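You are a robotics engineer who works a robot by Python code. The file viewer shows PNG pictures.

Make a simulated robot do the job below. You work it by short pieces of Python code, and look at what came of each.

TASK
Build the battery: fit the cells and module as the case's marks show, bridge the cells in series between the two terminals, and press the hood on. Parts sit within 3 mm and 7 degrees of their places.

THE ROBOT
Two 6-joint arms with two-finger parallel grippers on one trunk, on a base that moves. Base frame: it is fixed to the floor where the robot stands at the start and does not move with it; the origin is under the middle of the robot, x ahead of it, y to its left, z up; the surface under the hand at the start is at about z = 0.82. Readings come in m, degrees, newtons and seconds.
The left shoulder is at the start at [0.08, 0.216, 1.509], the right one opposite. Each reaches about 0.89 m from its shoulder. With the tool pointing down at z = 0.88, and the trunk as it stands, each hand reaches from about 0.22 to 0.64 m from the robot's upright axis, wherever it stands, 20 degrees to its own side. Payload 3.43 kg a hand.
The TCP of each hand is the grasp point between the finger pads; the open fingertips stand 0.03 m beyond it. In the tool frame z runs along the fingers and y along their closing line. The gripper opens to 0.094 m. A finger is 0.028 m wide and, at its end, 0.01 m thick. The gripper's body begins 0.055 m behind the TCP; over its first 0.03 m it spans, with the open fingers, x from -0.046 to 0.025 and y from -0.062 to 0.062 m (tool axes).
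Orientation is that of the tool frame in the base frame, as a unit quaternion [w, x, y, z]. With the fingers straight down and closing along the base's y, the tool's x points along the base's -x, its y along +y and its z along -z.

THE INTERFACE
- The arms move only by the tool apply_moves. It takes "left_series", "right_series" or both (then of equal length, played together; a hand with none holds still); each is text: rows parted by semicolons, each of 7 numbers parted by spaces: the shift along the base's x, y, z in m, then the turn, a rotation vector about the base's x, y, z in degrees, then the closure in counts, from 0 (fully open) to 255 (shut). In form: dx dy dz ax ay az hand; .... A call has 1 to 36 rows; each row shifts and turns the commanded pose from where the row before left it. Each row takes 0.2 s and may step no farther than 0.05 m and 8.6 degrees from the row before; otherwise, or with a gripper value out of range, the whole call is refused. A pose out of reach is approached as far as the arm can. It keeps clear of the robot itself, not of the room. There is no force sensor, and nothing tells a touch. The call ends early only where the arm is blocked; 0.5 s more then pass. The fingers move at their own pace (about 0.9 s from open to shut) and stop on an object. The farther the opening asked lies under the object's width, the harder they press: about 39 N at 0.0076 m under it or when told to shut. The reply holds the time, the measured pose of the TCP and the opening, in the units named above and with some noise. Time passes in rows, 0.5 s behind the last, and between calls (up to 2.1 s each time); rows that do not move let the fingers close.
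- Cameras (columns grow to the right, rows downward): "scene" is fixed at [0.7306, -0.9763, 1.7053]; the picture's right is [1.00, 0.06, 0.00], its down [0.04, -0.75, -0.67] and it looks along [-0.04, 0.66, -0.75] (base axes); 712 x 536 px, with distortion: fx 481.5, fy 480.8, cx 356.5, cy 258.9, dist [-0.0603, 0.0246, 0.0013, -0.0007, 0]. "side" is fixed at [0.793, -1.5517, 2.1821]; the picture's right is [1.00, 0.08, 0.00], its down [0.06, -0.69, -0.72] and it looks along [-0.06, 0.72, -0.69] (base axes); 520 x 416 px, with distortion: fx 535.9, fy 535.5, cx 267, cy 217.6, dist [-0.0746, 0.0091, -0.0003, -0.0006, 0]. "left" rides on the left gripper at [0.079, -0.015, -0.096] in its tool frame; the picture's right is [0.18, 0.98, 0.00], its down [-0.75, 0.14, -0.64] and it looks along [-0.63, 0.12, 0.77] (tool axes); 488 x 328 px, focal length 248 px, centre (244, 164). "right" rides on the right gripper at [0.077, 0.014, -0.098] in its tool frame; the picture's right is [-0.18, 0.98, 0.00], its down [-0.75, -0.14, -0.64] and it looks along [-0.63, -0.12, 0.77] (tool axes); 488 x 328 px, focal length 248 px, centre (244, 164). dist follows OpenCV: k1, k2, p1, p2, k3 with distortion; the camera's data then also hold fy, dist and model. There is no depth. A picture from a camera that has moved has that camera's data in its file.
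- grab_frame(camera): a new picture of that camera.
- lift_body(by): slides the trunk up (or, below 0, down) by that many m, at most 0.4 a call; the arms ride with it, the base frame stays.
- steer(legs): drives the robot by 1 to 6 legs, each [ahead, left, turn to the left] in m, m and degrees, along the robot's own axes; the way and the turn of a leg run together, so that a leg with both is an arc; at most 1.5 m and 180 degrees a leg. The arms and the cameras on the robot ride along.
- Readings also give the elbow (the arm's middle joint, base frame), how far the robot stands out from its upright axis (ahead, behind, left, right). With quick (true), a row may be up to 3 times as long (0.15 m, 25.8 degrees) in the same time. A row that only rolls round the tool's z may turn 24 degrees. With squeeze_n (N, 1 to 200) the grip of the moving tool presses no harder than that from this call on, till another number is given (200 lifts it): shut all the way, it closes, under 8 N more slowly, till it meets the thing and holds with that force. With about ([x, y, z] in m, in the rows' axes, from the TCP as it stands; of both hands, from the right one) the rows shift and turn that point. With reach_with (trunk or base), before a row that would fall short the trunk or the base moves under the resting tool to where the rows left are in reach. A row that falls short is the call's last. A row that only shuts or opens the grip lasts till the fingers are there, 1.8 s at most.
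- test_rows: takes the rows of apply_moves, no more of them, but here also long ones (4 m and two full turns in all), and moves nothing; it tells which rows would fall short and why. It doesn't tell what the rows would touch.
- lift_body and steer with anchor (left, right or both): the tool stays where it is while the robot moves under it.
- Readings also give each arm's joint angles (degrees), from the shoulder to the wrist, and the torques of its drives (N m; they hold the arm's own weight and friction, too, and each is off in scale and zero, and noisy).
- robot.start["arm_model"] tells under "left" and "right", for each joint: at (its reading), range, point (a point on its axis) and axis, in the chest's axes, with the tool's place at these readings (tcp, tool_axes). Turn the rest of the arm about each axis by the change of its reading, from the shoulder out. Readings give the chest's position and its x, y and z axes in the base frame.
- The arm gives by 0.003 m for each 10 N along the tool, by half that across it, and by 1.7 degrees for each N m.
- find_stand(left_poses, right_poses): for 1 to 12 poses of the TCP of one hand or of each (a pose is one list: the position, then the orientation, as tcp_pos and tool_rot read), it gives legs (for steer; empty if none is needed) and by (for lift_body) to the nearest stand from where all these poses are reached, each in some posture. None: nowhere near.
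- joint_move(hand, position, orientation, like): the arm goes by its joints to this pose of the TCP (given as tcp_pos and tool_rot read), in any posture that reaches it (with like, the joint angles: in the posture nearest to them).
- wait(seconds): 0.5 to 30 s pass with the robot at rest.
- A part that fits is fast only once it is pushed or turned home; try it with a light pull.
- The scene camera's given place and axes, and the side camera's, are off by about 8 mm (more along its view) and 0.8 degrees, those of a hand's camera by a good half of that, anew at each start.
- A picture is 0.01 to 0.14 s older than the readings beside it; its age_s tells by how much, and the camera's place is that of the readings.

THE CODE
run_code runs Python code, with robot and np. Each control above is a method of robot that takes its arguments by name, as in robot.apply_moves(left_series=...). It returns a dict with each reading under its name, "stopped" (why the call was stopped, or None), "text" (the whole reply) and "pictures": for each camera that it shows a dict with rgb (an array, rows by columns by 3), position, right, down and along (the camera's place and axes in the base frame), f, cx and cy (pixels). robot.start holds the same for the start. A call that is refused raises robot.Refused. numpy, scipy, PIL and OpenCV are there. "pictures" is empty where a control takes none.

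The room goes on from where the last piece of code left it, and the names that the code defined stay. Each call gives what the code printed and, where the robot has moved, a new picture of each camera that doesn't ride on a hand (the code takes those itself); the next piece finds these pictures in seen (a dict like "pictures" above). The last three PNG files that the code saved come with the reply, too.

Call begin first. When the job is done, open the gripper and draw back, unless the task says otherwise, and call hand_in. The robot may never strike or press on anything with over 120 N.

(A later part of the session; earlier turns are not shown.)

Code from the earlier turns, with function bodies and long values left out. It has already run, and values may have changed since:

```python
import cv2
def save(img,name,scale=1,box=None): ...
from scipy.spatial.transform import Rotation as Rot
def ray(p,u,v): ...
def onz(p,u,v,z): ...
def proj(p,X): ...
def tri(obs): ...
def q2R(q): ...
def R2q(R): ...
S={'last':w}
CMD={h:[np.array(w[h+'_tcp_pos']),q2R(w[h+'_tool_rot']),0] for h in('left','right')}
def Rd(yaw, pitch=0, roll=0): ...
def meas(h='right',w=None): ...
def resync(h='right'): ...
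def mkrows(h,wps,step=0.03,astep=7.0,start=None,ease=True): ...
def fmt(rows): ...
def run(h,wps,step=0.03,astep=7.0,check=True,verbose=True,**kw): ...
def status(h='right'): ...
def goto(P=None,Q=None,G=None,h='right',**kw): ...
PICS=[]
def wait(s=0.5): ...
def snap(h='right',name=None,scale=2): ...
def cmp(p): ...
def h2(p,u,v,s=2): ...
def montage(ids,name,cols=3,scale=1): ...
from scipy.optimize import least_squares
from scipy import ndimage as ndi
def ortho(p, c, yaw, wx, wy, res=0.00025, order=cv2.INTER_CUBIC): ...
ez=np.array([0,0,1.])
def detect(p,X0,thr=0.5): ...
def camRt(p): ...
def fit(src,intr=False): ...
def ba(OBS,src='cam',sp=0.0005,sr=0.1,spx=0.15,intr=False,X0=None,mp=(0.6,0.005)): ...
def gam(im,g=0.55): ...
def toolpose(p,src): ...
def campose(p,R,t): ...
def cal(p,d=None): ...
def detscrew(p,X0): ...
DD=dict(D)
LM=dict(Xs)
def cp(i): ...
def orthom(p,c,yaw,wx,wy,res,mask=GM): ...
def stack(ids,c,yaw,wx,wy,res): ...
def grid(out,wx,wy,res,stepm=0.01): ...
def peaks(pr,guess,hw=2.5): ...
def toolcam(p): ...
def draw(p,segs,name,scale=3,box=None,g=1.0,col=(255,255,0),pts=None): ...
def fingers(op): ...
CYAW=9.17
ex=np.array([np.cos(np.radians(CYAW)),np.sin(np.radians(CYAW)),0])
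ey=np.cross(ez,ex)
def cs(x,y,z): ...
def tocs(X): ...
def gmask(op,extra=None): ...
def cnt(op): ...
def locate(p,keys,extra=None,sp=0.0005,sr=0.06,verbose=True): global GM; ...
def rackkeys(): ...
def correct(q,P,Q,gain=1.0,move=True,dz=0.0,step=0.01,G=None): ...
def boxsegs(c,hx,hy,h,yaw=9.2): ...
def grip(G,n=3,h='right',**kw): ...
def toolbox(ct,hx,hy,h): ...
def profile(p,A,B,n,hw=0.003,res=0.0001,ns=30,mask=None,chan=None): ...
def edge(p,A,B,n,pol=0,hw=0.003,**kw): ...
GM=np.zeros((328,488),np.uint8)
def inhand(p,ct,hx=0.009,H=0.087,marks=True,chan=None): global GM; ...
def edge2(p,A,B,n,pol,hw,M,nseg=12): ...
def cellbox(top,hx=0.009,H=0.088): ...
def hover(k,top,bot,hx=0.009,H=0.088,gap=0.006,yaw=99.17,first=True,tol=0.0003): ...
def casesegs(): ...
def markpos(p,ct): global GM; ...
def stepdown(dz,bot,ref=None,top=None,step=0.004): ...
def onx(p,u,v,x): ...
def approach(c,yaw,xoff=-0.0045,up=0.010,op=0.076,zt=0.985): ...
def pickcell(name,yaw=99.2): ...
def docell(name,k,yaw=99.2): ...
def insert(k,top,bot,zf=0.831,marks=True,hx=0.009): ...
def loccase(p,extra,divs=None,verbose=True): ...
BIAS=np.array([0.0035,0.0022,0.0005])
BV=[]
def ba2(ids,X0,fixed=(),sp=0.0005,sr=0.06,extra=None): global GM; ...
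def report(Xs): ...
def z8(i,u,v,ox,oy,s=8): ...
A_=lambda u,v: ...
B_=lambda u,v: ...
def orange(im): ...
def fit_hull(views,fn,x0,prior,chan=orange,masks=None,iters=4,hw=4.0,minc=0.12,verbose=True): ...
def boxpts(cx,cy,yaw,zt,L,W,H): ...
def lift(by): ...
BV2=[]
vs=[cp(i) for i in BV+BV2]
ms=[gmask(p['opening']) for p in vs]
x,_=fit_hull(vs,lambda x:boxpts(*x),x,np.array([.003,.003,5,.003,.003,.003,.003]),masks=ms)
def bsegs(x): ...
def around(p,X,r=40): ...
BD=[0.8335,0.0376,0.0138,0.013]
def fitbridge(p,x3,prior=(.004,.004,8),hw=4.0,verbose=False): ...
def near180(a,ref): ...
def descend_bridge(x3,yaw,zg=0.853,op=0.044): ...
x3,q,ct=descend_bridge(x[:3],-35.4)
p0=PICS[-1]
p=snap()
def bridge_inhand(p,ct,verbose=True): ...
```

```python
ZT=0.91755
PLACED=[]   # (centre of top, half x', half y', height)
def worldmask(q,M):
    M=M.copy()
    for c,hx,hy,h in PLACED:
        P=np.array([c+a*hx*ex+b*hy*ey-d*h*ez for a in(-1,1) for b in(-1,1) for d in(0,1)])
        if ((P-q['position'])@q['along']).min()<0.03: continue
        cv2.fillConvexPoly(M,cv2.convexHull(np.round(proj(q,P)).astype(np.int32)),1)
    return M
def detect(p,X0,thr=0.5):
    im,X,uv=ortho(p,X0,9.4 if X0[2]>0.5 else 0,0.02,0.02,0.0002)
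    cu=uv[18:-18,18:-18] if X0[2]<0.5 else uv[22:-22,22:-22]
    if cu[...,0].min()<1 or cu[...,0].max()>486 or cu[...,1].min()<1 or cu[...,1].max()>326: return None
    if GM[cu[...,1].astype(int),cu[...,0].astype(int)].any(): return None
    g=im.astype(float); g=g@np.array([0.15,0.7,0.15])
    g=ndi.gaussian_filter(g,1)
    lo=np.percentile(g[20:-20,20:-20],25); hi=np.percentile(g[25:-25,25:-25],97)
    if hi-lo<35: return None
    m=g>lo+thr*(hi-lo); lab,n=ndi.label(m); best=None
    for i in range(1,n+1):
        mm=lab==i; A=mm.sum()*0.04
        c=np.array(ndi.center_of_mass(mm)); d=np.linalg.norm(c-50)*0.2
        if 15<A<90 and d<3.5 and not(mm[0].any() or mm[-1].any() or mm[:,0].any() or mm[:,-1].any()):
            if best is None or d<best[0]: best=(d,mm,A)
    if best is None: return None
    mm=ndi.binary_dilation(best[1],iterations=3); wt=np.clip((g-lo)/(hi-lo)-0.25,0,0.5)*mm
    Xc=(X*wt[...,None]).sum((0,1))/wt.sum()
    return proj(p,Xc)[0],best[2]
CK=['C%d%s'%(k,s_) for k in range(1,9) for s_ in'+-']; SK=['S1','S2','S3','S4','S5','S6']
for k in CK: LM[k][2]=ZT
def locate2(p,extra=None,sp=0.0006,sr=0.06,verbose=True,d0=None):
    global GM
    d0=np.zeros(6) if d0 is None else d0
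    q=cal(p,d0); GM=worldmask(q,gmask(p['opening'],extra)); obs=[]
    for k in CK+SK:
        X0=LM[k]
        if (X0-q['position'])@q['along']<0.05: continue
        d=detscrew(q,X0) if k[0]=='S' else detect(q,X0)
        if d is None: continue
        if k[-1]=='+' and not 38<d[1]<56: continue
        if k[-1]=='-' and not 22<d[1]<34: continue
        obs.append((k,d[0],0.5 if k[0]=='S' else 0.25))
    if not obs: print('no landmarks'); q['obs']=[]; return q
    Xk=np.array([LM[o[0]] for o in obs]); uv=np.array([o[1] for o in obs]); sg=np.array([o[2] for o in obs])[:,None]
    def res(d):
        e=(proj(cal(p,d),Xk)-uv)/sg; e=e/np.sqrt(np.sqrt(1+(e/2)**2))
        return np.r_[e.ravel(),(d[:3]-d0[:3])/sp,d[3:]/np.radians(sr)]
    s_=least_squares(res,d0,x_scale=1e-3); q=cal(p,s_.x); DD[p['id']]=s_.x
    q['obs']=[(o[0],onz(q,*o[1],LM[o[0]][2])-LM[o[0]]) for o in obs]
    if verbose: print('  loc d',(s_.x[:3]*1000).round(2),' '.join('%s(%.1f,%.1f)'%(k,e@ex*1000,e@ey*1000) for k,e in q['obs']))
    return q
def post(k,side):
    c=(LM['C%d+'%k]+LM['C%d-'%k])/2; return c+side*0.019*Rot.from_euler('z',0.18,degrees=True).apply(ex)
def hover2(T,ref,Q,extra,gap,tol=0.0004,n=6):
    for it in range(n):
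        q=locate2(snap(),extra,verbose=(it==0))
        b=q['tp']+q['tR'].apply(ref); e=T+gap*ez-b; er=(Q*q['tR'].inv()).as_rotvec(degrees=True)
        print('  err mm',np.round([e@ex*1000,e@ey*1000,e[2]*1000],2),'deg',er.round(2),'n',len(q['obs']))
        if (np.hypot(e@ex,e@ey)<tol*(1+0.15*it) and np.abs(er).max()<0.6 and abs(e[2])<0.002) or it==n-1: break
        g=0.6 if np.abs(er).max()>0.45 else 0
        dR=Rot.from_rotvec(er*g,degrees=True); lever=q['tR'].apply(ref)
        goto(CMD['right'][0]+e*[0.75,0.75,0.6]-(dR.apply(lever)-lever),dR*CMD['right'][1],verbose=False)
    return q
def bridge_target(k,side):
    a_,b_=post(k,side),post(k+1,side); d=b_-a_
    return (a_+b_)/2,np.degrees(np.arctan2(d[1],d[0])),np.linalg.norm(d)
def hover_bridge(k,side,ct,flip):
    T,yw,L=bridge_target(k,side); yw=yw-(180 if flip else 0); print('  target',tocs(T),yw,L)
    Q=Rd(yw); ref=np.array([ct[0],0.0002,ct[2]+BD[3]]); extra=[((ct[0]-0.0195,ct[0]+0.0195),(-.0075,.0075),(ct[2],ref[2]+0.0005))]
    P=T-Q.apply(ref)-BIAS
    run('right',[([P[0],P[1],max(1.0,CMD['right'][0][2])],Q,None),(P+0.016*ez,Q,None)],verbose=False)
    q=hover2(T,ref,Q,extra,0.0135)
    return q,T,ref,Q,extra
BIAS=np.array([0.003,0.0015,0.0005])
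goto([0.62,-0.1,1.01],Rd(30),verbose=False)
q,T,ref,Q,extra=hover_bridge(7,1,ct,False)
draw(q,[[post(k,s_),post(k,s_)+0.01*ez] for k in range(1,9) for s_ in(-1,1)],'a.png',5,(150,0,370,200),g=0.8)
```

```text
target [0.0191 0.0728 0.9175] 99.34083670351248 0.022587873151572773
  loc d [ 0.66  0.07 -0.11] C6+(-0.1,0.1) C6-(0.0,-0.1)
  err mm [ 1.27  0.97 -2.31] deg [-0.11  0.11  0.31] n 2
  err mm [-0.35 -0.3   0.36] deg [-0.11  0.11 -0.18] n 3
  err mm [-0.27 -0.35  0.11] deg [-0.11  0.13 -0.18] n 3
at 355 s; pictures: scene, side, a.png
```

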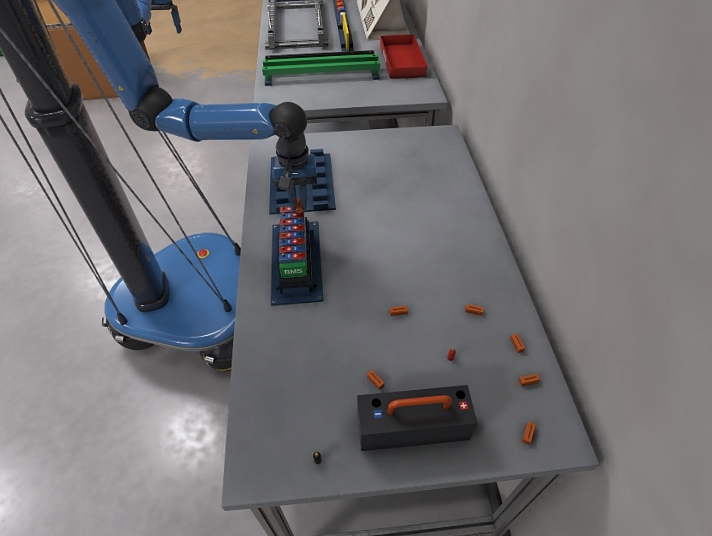

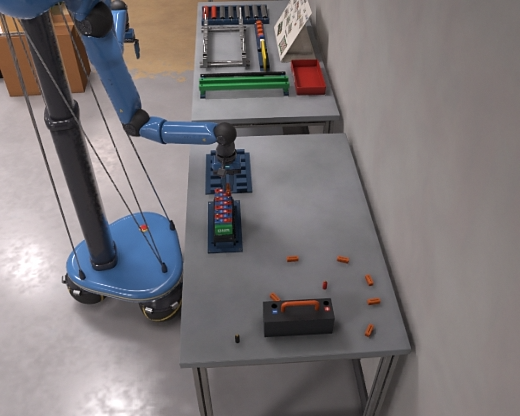

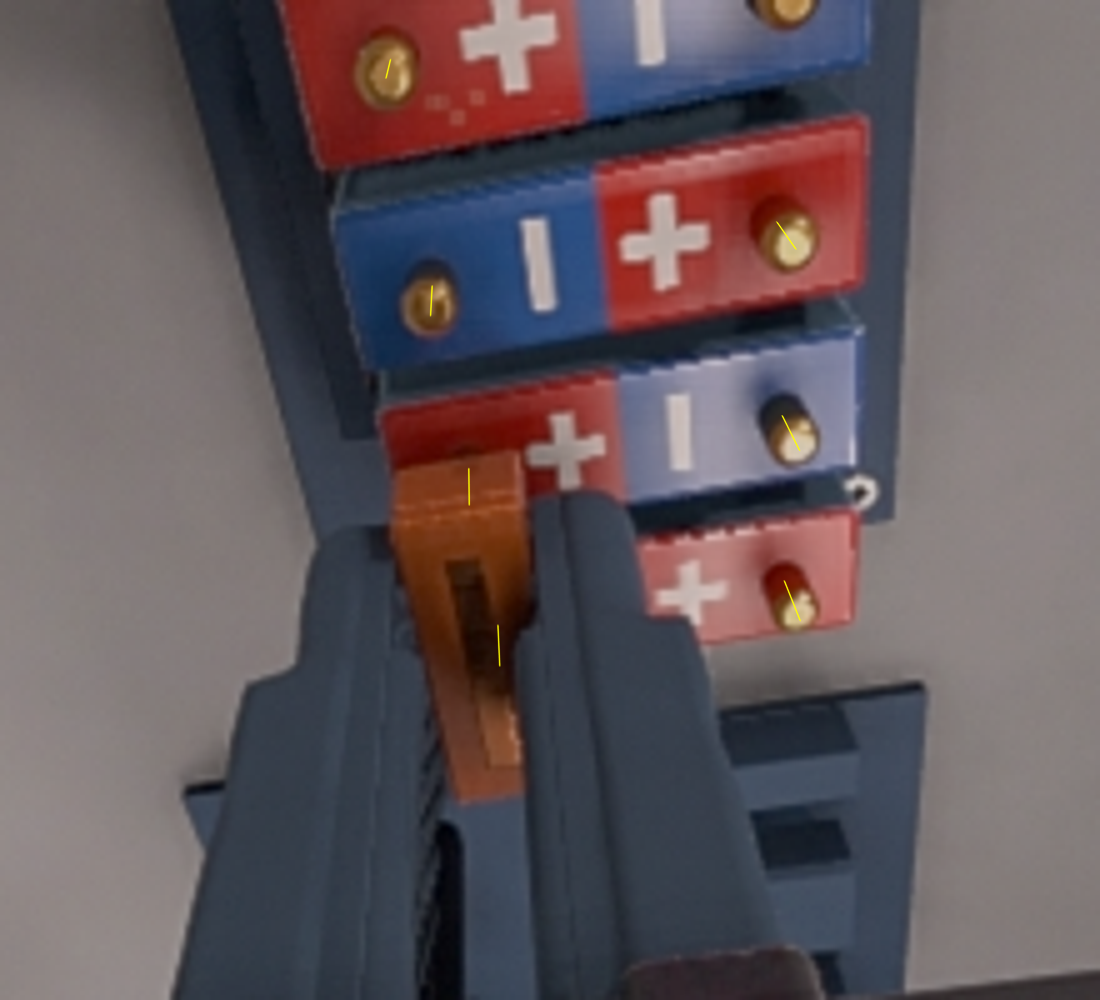

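```python
def step2(dz,T,ref,extra,ct=None,step=0.003,dxy=None):
    goto(CMD['right'][0]-dz*ez+(0 if dxy is None else dxy),verbose=False,step=step,check=False)
    p=snap(); q=locate2(p,extra,verbose=False); b=q['tp']+q['tR'].apply(ref)-T; lag=q['tp']-CMD['right'][0]
    sl=''
    if ct is not None:
        e=bridge_inhand(p,ct,False); sl=[None if v is None else round(v*1000,2) for v in e]
    print('  off',np.round([b@ex*1000,b@ey*1000,b[2]*1000],1),'lagz',round(lag[2]*1000,1),'rot',(q['tR']*CMD['right'][1].inv()).as_rotvec(degrees=True).round(2),'tq',S['last']['right_joint torques'][1:6:2],'n',len(q['obs']),sl)
    return q,b,lag
for dz in(0.003,0.003,0.003,0.002,0.002,0.002,0.002):
    q,b,lag=step2(dz,T,ref,extra,ct)
    if lag[2]>0.004: break
save(q['rgb'],'a.png',5,(150,0,370,200))
```

```text
off [ 0.7 -0.2 10. ] lagz -1.3 rot [ 0.09 -0.17  0.15] tq [11.49, 6.9, 0.18] n 3 [np.float64(2.06), np.float64(-0.41)]
  off [ 0.8 -0.3  8.3] lagz -0.0 rot [ 0.14 -0.11  0.2 ] tq [11.36, 6.02, 0.15] n 3 [np.float64(1.16), np.float64(-0.4)]
  off [ 0.9 -0.6  6.2] lagz 0.9 rot [ 0.12 -0.11  0.14] tq [10.76, 6.36, 0.22] n 3 [np.float64(2.84), np.float64(-0.44)]
  off [ 0.8 -0.3  3.2] lagz -0.1 rot [ 0.1  -0.16  0.2 ] tq [10.64, 6.73, 0.11] n 3 [np.float64(2.3), np.float64(0.01)]
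  off [ 0.8 -0.3  0.8] lagz -0.5 rot [ 0.1  -0.14  0.17] tq [10.9, 6.45, 0.19] n 3 [np.float64(1.53), np.float64(-0.39)]
  off [ 0.8 -0.3  0.2] lagz 0.9 rot [ 0.02 -0.21  0.17] tq [10.35, 5.15, 0.31] n 3 [np.float64(1.35), np.float64(-0.32)]
  off [ 0.8 -0.2 -0.1] lagz 2.6 rot [-0.06 -0.23  0.18] tq [9.38, 4.7, 0.36] n 3 [np.float64(1.37), np.float64(-0.3)]
at 358 s; pictures: scene, side, a.png
```

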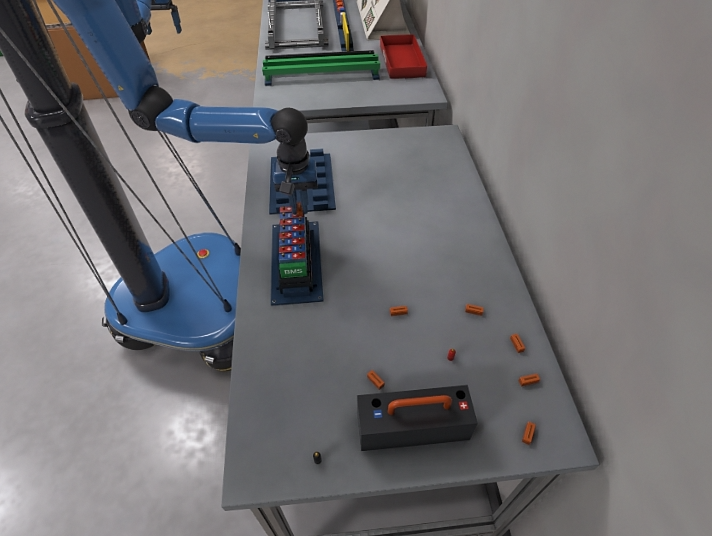

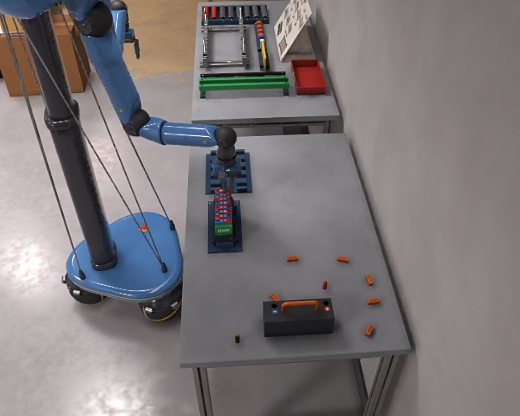

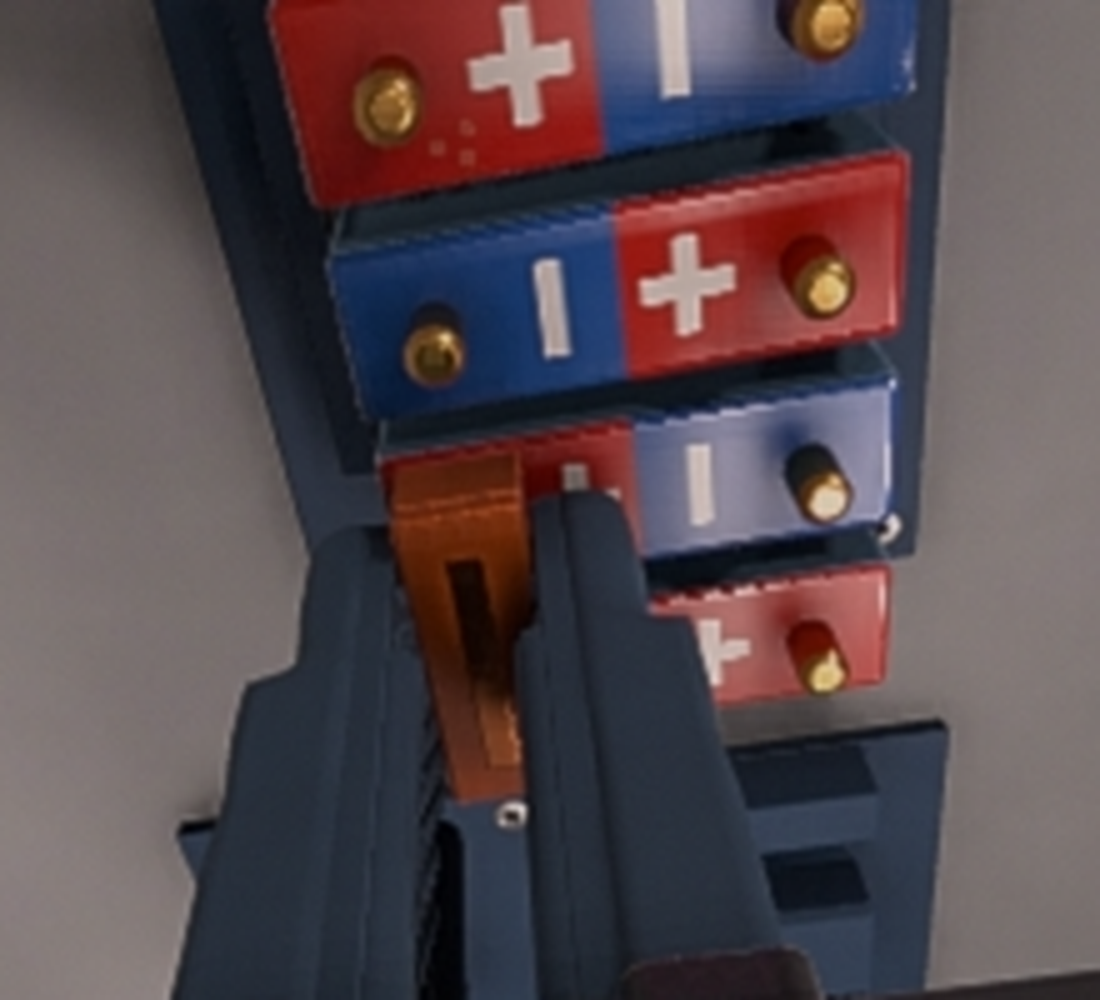

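```python
for dz in(0.003,0.003):
    q,b,lag=step2(dz,T,ref,extra,ct)
ims=[q['rgb'][0:200,150:370]]
for dz in(-0.008,-0.002,-0.002):
    q,b,lag=step2(dz,T,ref,extra,ct); ims.append(q['rgb'][0:200,150:370])
    print([(k,np.round([e@ex*1000,e@ey*1000],1)) for k,e in q['obs']])
montage(ims,'a.png',2,3)
```

```text
off [ 0.8 -0.2  0.1] lagz 5.8 rot [-0.18 -0.38  0.19] tq [6.14, 1.8, 0.26] n 3 [np.float64(1.36), np.float64(-0.29)]
  off [ 0.9 -0.2  0.1] lagz 8.8 rot [-0.2  -0.35  0.19] tq [4.89, 0.47, 0.55] n 3 [np.float64(1.35), np.float64(-0.27)]
  off [ 0.9 -0.4  0.5] lagz 1.2 rot [-0.   -0.09  0.2 ] tq [10.48, 5.99, 0.18] n 3 [np.float64(1.37), np.float64(-0.32)]
[('C6+', array([-0.,  0.])), ('C6-', array([ 0. , -0.1])), ('C7-', array([0.1, 0.2]))]
  off [ 0.8 -0.2  1. ] lagz -0.4 rot [ 0.12 -0.07  0.21] tq [11.1, 6.79, 0.08] n 3 [np.float64(1.56), np.float64(-0.35)]
[('C6+', array([-0. ,  0.1])), ('C6-', array([ 0. , -0.1])), ('C7-', array([0. , 0.1]))]
  off [ 0.8 -0.3  3.1] lagz -0.2 rot [ 0.08 -0.14  0.19] tq [11.3, 6.9, 0.02] n 3 [np.float64(2.31), np.float64(0.0)]
[('C6+', array([-0.1, -0. ])), ('C6-', array([ 0. , -0.1])), ('C7-', array([0. , 0.2]))]
at 361 s; pictures: scene, side, a.png
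```

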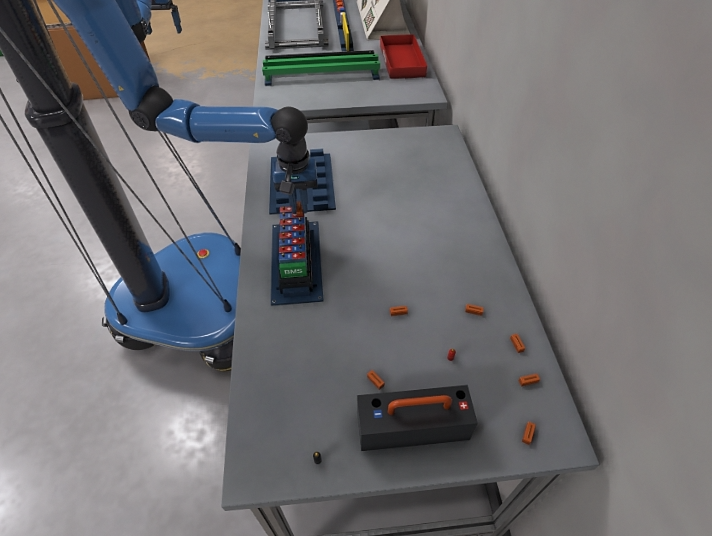

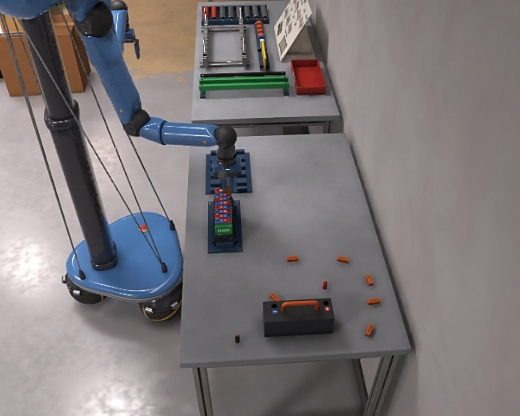

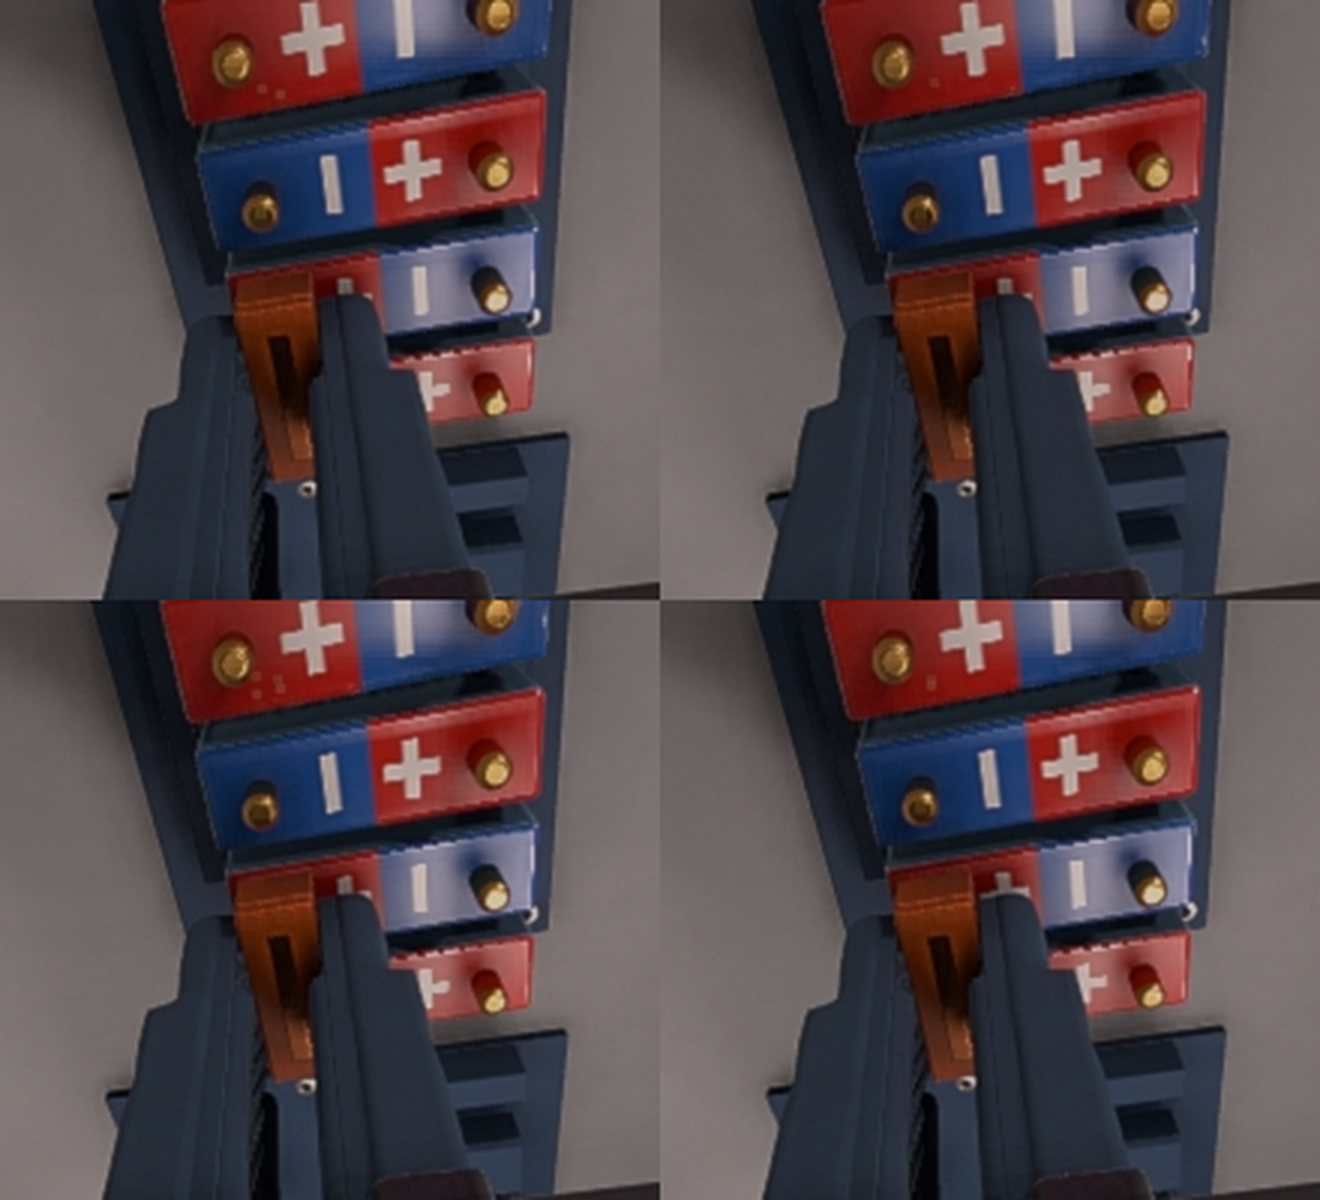

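```python
for dz in(0.006,0.005,0.004,0.003):
    q,b,lag=step2(dz,T,ref,extra,ct)
ims=[q['rgb'][0:200,150:370]]
for dz in(-0.014,-0.003,-0.002):
    q,b,lag=step2(dz,T,ref,extra,ct)
    print([(k,np.round([e@ex*1000,e@ey*1000],1)) for k,e in q['obs']])
ims.append(q['rgb'][0:200,150:370])
montage(ims,'a.png',2,3)
```

```text
off [ 0.9 -0.3  0.5] lagz 3.1 rot [-0.13 -0.36  0.14] tq [9.08, 4.27, 0.02] n 3 [np.float64(1.35), np.float64(-0.34)]
  off [ 0.9 -0.4  0.5] lagz 8.2 rot [-0.19 -0.38  0.14] tq [5.66, 1.95, 0.58] n 3 [np.float64(1.35), np.float64(-0.29)]
  off [ 1.  -0.4  0.4] lagz 12.1 rot [-0.21 -0.39  0.13] tq [2.65, -1.4, 0.88] n 3 [np.float64(1.31), np.float64(-0.23)]
  off [ 1.1 -0.5  0.5] lagz 15.1 rot [-0.15 -0.39  0.18] tq [1.65, -2.78, 0.99] n 3 [np.float64(1.3), np.float64(-0.27)]
  off [ 0.6 -0.4  0.6] lagz 1.3 rot [-0.04 -0.26  0.27] tq [9.8, 5.91, 0.08] n 3 [np.float64(1.36), np.float64(-0.32)]
[('C6+', array([-0.1,  0. ])), ('C6-', array([ 0. , -0.1])), ('C7-', array([0.1, 0.1]))]
  off [ 0.2 -0.2  2.6] lagz 0.3 rot [ 0.09 -0.09  0.23] tq [10.98, 6.46, 0.08] n 3 [np.float64(2.23), np.float64(0.05)]
[('C6+', array([-0.1,  0. ])), ('C6-', array([ 0. , -0.1])), ('C7-', array([0.1, 0.2]))]
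  off [ 1.  -0.2  4.8] lagz 0.5 rot [ 0.04 -0.07  0.23] tq [11.56, 6.26, 0.22] n 3 [np.float64(2.79), np.float64(-0.32)]
[('C6+', array([-0.1, -0. ])), ('C6-', array([-0. , -0.1])), ('C7-', array([0.1, 0.1]))]
at 366 s; pictures: scene, side, a.png
```

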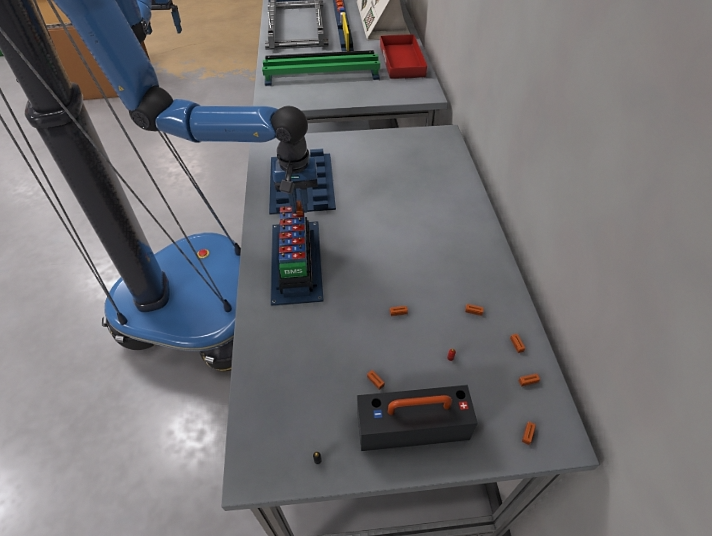

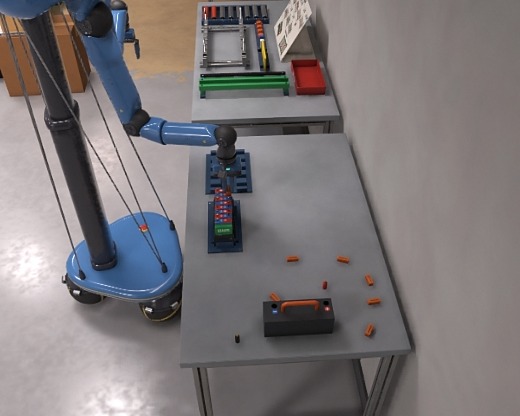

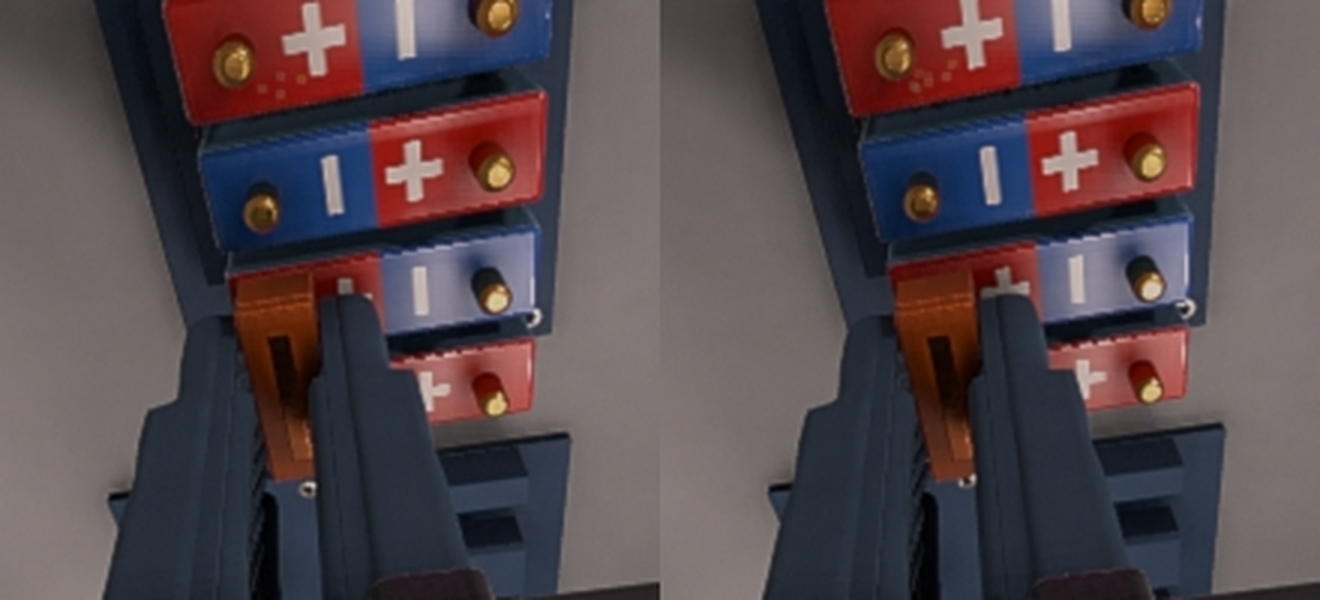

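```python
q,b,lag=step2(0.003,T,ref,extra,ct,dxy=-0.0006*ex)
q,b,lag=step2(0.003,T,ref,extra,ct)
grip(cnt(0.021),3); goto(CMD['right'][0]+0.035*ez,step=0.01,verbose=False)
grip(cnt(0.06),3)
PLACED.append((T+0.013*ez,0.0075,0.0195,0.013))
q=locate2(snap())
a1=draw(q,boxsegs(T+0.013*ez,.007,.019,.013,9.3),None,4,(150,0,370,200),g=0.8)
goto(cs(0.06,0.07,0.975),Rd(170),verbose=False)
q=locate2(snap())
a2=draw(q,boxsegs(T+0.013*ez,.007,.019,.013,9.3),None,4,(150,0,370,200),g=0.8)
montage([a1,a2],'a.png',2)
goto(cs(0.0,0.0,1.03),Rd(30),verbose=False)
# left hand looks under the table for rails
status('left')
```

```text
off [ 0.2 -0.   1.5] lagz 0.2 rot [ 0.06 -0.05  0.25] tq [11.53, 6.94, 0.03] n 3 [np.float64(1.88), np.float64(-0.13)]
  off [ 0.6 -0.1  0.3] lagz 2.0 rot [-0.13 -0.36  0.16] tq [8.97, 5.29, -0.12] n 3 [np.float64(1.5), np.float64(-0.31)]
  grip 198 open 0.0213 None
  grip 92 open 0.0604 None
  loc d [0.04 0.27 0.  ] C6+(-0.2,-0.0) C6-(-0.0,-0.1) C7-(0.3,0.2) C8+(0.1,0.0) S3(-0.2,-0.2) S5(-0.6,-0.2) S6(-0.1,-0.2)
Traceback (most recent call last):
  File "code48", line 9, in <module>
    goto(cs(0.06,0.07,0.975),Rd(170),verbose=False)
    ~~~~^^^^^^^^^^^^^^^^^^^^^^^^^^^^^^^^^^^^^^^^^^^
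  File "code4", line 45, in goto
    def goto(P=None,Q=None,G=None,h='right',**kw): return run(h,[(P,Q,G)],**kw)
                                                          ~~~^^^^^^^^^^^^^^^^^^
  File "code4", line 34, in run
    raise RuntimeError(t['text'])
RuntimeError: right hand would fall short: row 11, 12 (row 11: joint 6 at its end (1 is at the shoulder); short by 0.002 m and 4.0 degrees; no clear posture reaches the last pose from here; it does with the base 0.1 m ahead and 0.0 to the left; it does with the tool turned by [30.0, -5.0, 0.0] degrees about the base axes; with reach_with the robot looks for a place from which the rows are in reach)
at 371 s; pictures: scene, side
```

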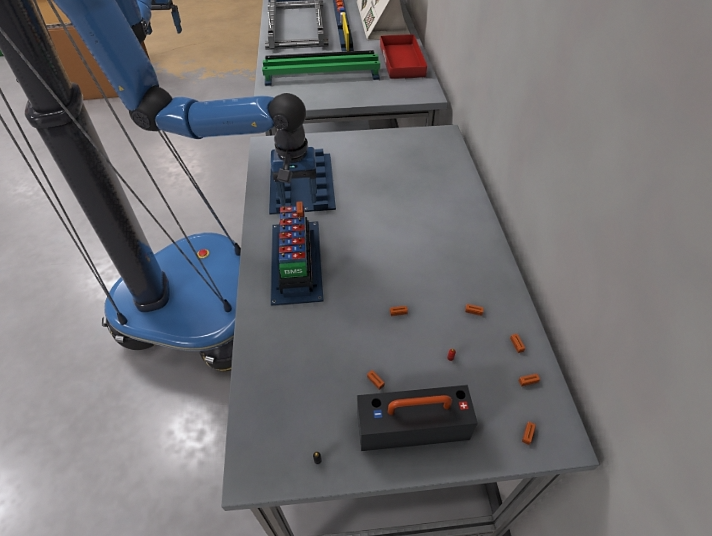

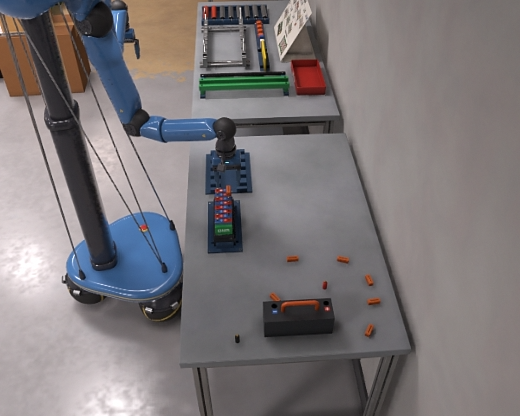

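```python
goto(cs(0.03,0.07,0.985),Rd(145),verbose=False)
q=locate2(snap())
a2=draw(q,boxsegs(T+0.013*ez,.007,.019,.013,9.3),None,4,(150,0,370,200),g=0.8)
montage([a1,a2],'a.png',2)
goto(cs(0.0,0.0,1.02),Rd(30),0,verbose=False)
goto(cs(-0.24,-0.15,1.0),Rd(-10),verbose=False); u1=snap()
goto(cs(-0.24,-0.25,1.0),Rd(-30,10),verbose=False); u2=snap()
montage([gam(u1['rgb'],0.7),gam(u2['rgb'],0.7)],'b.png',2,1.6)
```

```text
loc d [-1.28 -0.53  0.33] C4+(-0.0,-0.0) C4-(-0.0,-0.1) C5+(0.1,0.0) C5-(0.0,0.2) S3(-0.2,0.0)
at 381 s; pictures: scene, side, a.png, b.png
```

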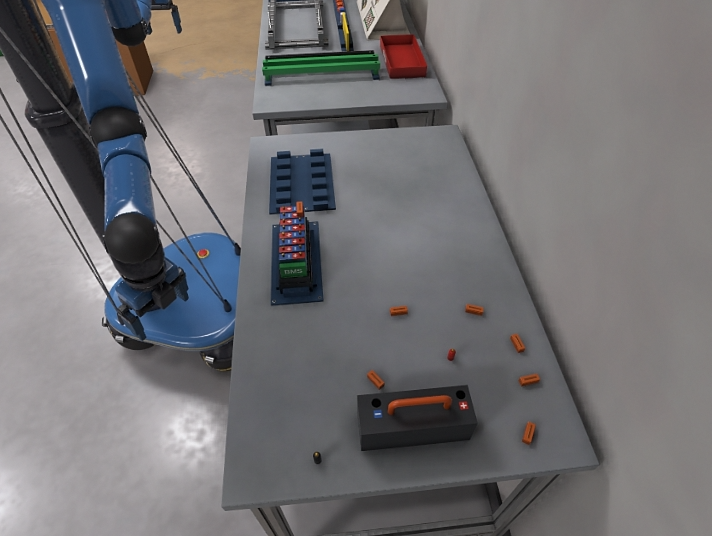

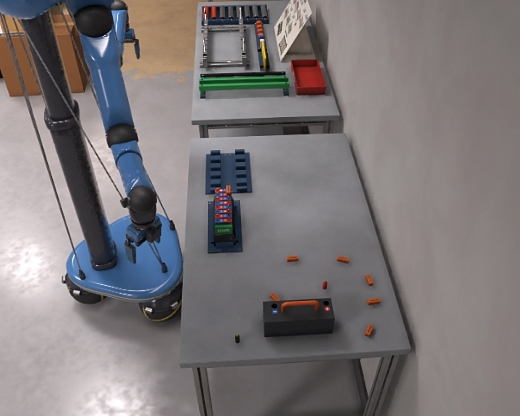

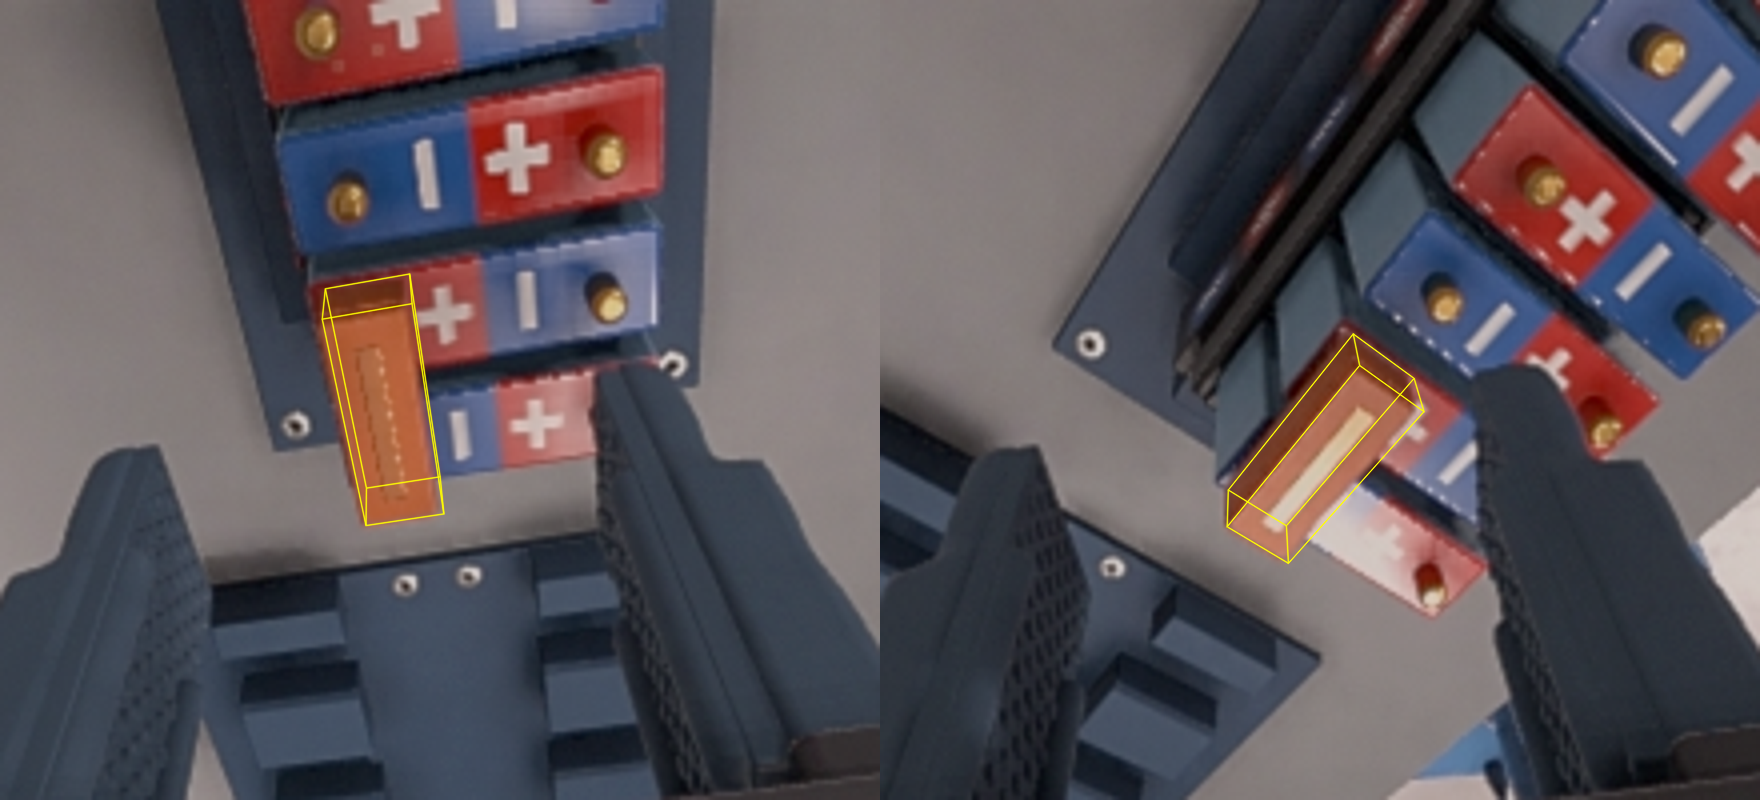

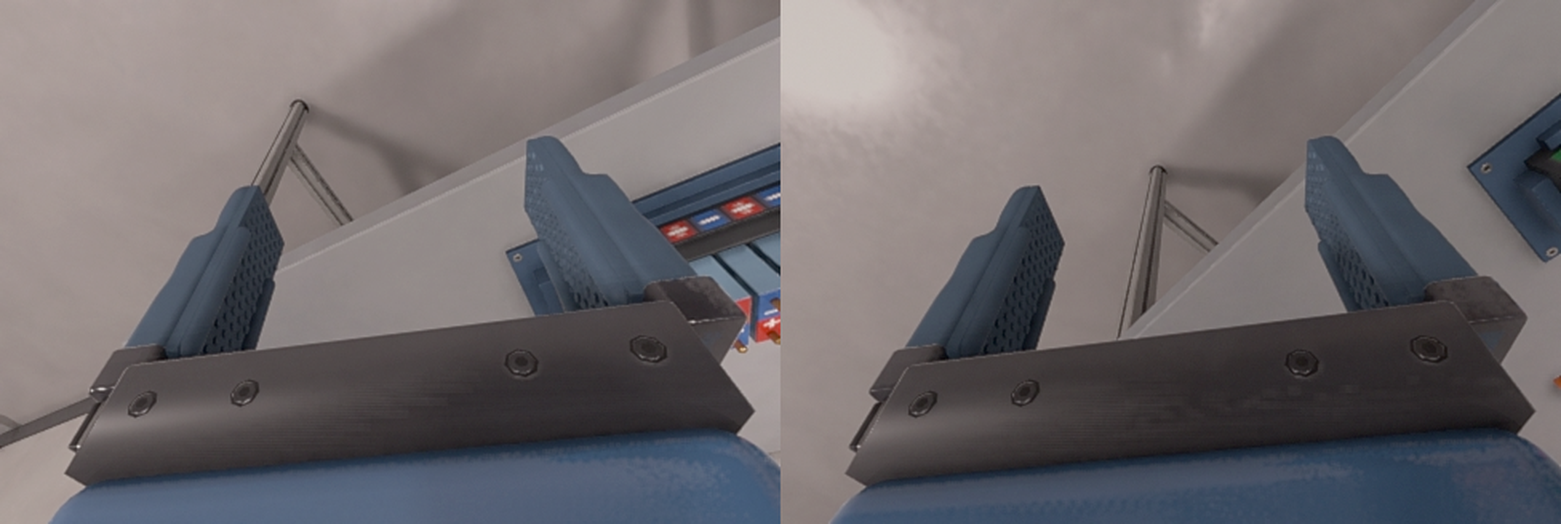

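```python
print(tocs(onz(cal(u1),299/1.6,105/1.6,0)),tocs(onz(cal(u2),(1157-781)/1.6,171/1.6,0)))
goto([0.49,-0.23,1.04],Rd(-25),0)
def steer(legs):
    w0=S['last']; w=robot.steer(legs=legs); S['last']=w
    if w['stopped']: print('STOPPED',w['stopped'])
    def fr(w): 
        a_=w['chest axes'][0]; return np.array(w['chest position']),Rot.from_euler('z',np.arctan2(a_[1],a_[0]))
    p0,R0_=fr(w0);p1,R1_=fr(w); dR=R1_*R0_.inv()
    for h in('left','right'): CMD[h][0]=p1+dR.apply(CMD[h][0]-p0); CMD[h][1]=dR*CMD[h][1]
    print('  base',w['robot x, y, heading'],'table',tocs(p1).round(3),'out',w['stands out']); status()
steer([[-0.118,-0.619,0],[0,0,34]])
```

```text
[-0.0969 -0.5043  0.    ] [-0.0959 -0.5072  0.    ]
t 384.2 p [ 0.492  -0.2275  1.0399] err mm [ 2.   2.5 -0.1] rerr [-0.34  0.07 -0.18] open 0.0939 q [46.3, 6.4, 0.0, 107.1, -0.3, -113.4, -1.3] chest 1.5077
  base [0.0958, -0.5027, 54.0] table [-0.48  -0.22   1.508] out [0.399, 0.41, 0.579, 0.548]
t 390.4 p [ 0.7    -0.5183  1.0398] err mm [ 2.7  1.7 -0.9] rerr [-0.22 -0.13 -0.21] open 0.0939 q [46.3, 6.4, 0.0, 107.2, -0.3, -113.5, -1.3] chest 1.5084
at 390 s; pictures: scene, side
```

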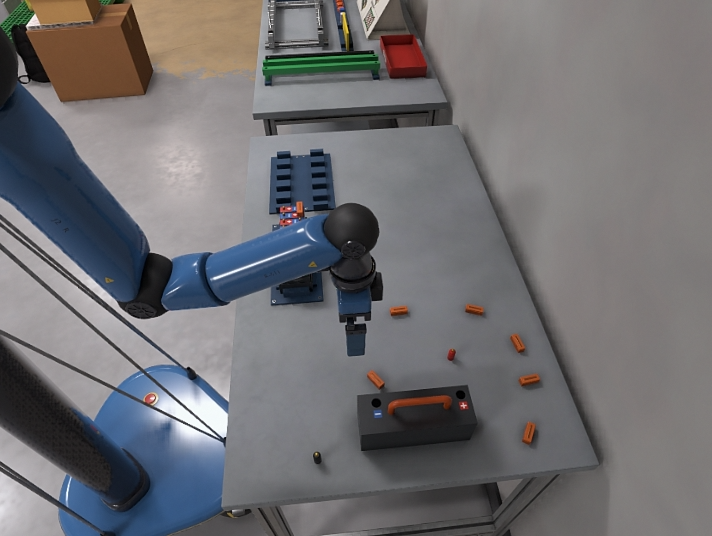

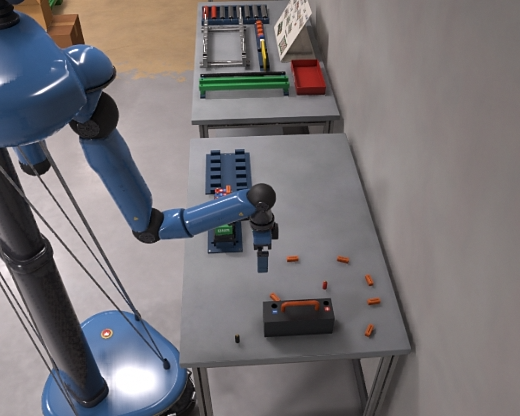

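```python
sc0=robot.start['pictures']['scene']; sd0=robot.start['pictures']['side']
rim=[(62,290),(64,303),(85,316),(105,324),(125,327),(145,323),(160,313),(170,298),(177,278),(181,260),(176,243),(162,233),(145,231),(125,235)]
out=np.array([onz(sd0,u,v,0.235)[:2] for u,v in rim]); print(out.round(3))
wheel=np.array([onz(sd0,u,v,0.08)[:2] for u,v in [(116,332),(125,347),(142,351),(160,342),(167,325)]]); print(wheel.round(3))
R45=Rot.from_euler('z',54-CYAW,degrees=True)
for ax_ in([-0.48,-0.22],[-0.36,-0.22],[-0.36,-0.19]):
    P=R45.apply(np.c_[np.r_[out,wheel],np.zeros(len(out)+len(wheel))])[:,:2]+ax_
    print(ax_,np.linalg.norm(P-[-0.096,-0.505],axis=1).min().round(3),P[:,0].max().round(3))
```

```text
[[-0.289 -0.083]
 [-0.253 -0.155]
 [-0.133 -0.217]
 [-0.03  -0.25 ]
 [ 0.062 -0.257]
 [ 0.144 -0.229]
 [ 0.198 -0.17 ]
 [ 0.225 -0.083]
 [ 0.233  0.037]
 [ 0.229  0.151]
 [ 0.181  0.262]
 [ 0.095  0.326]
 [ 0.004  0.333]
 [-0.092  0.296]]
[[-0.031 -0.186]
 [ 0.033 -0.262]
 [ 0.116 -0.276]
 [ 0.188 -0.221]
 [ 0.2   -0.125]]
[-0.48, -0.22] 0.202 -0.191
[-0.36, -0.22] 0.135 -0.071
[-0.36, -0.19] 0.159 -0.071
at 390 s; pictures: none, as the robot has not moved
```

```python
a_=np.radians(54-CYAW)
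steer([[0.12*np.cos(a_),-0.12*np.sin(a_),0]])
HV=[]
for P,Q in [(cs(0.2,-0.30,1.04),Rd(9)),(cs(0.2,-0.40,1.04),Rd(-40)),(cs(0.21,-0.42,1.04),Rd(-81,10)),(cs(0.18,-0.44,1.04),Rd(9,10)),(cs(0.21,-0.42,1.04),Rd(99,10)),(cs(0.26,-0.42,1.04),Rd(130))]:
    try:
        goto(P,Q,0,verbose=False); p=snap(); HV.append(p['id'])
    except RuntimeError as e: print('skip',P,str(e)[:300])
montage([gam(PICS[i]['rgb'],0.65) for i in HV],'a.png',2,1.5); print(HV)
```

```text
base [0.2173, -0.4817, 53.6] table [-0.359 -0.22   1.508] out [0.4, 0.381, 0.578, 0.549]
t 392.3 p [ 0.8187 -0.4979  1.0397] err mm [ 2.2  3.  -0.4] rerr [-0.23 -0.02 -0.19] open 0.0939 q [46.3, 6.4, 0.0, 107.2, -0.3, -113.5, -1.3] chest 1.5078
skip [ 0.8103 -0.59    1.04  ] right hand would fall short: row 5 (row 5: joint 5 at its end (1 is at the shoulder); short by 0.004 m and 6.0 degrees; no clear posture reaches the last pose from here; it does with the base 0.0 m ahead and 0.1 to the left; it does with the tool turned by [12.0, -9.0, -2.0] degrees about the base a
skip [ 0.7838 -0.6145  1.04  ] right hand would fall short: row 3, 4, 5, 6, 7, 8 (row 3: joint 5 at its end (1 is at the shoulder); short by 0.003 m and 3.0 degrees; no clear posture reaches the last pose from here; it does with the base 0.141 m ahead and 0.141 to the left; it does with the tool turned by [2.0, -15.0, 0.0] degree
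skip [ 0.8596 -0.5821  1.04  ] right hand would fall short: row 4 (row 4: joint 5 at its end (1 is at the shoulder); short by 0.01 m and 7.0 degrees; no clear posture reaches the last pose from here; it does with the base 0.071 m ahead and 0.071 to the left; it does with the tool turned by [-13.0, -7.0, 1.0] degrees about the bas
[204, 205, 206]
at 397 s; pictures: scene, side, a.png
```

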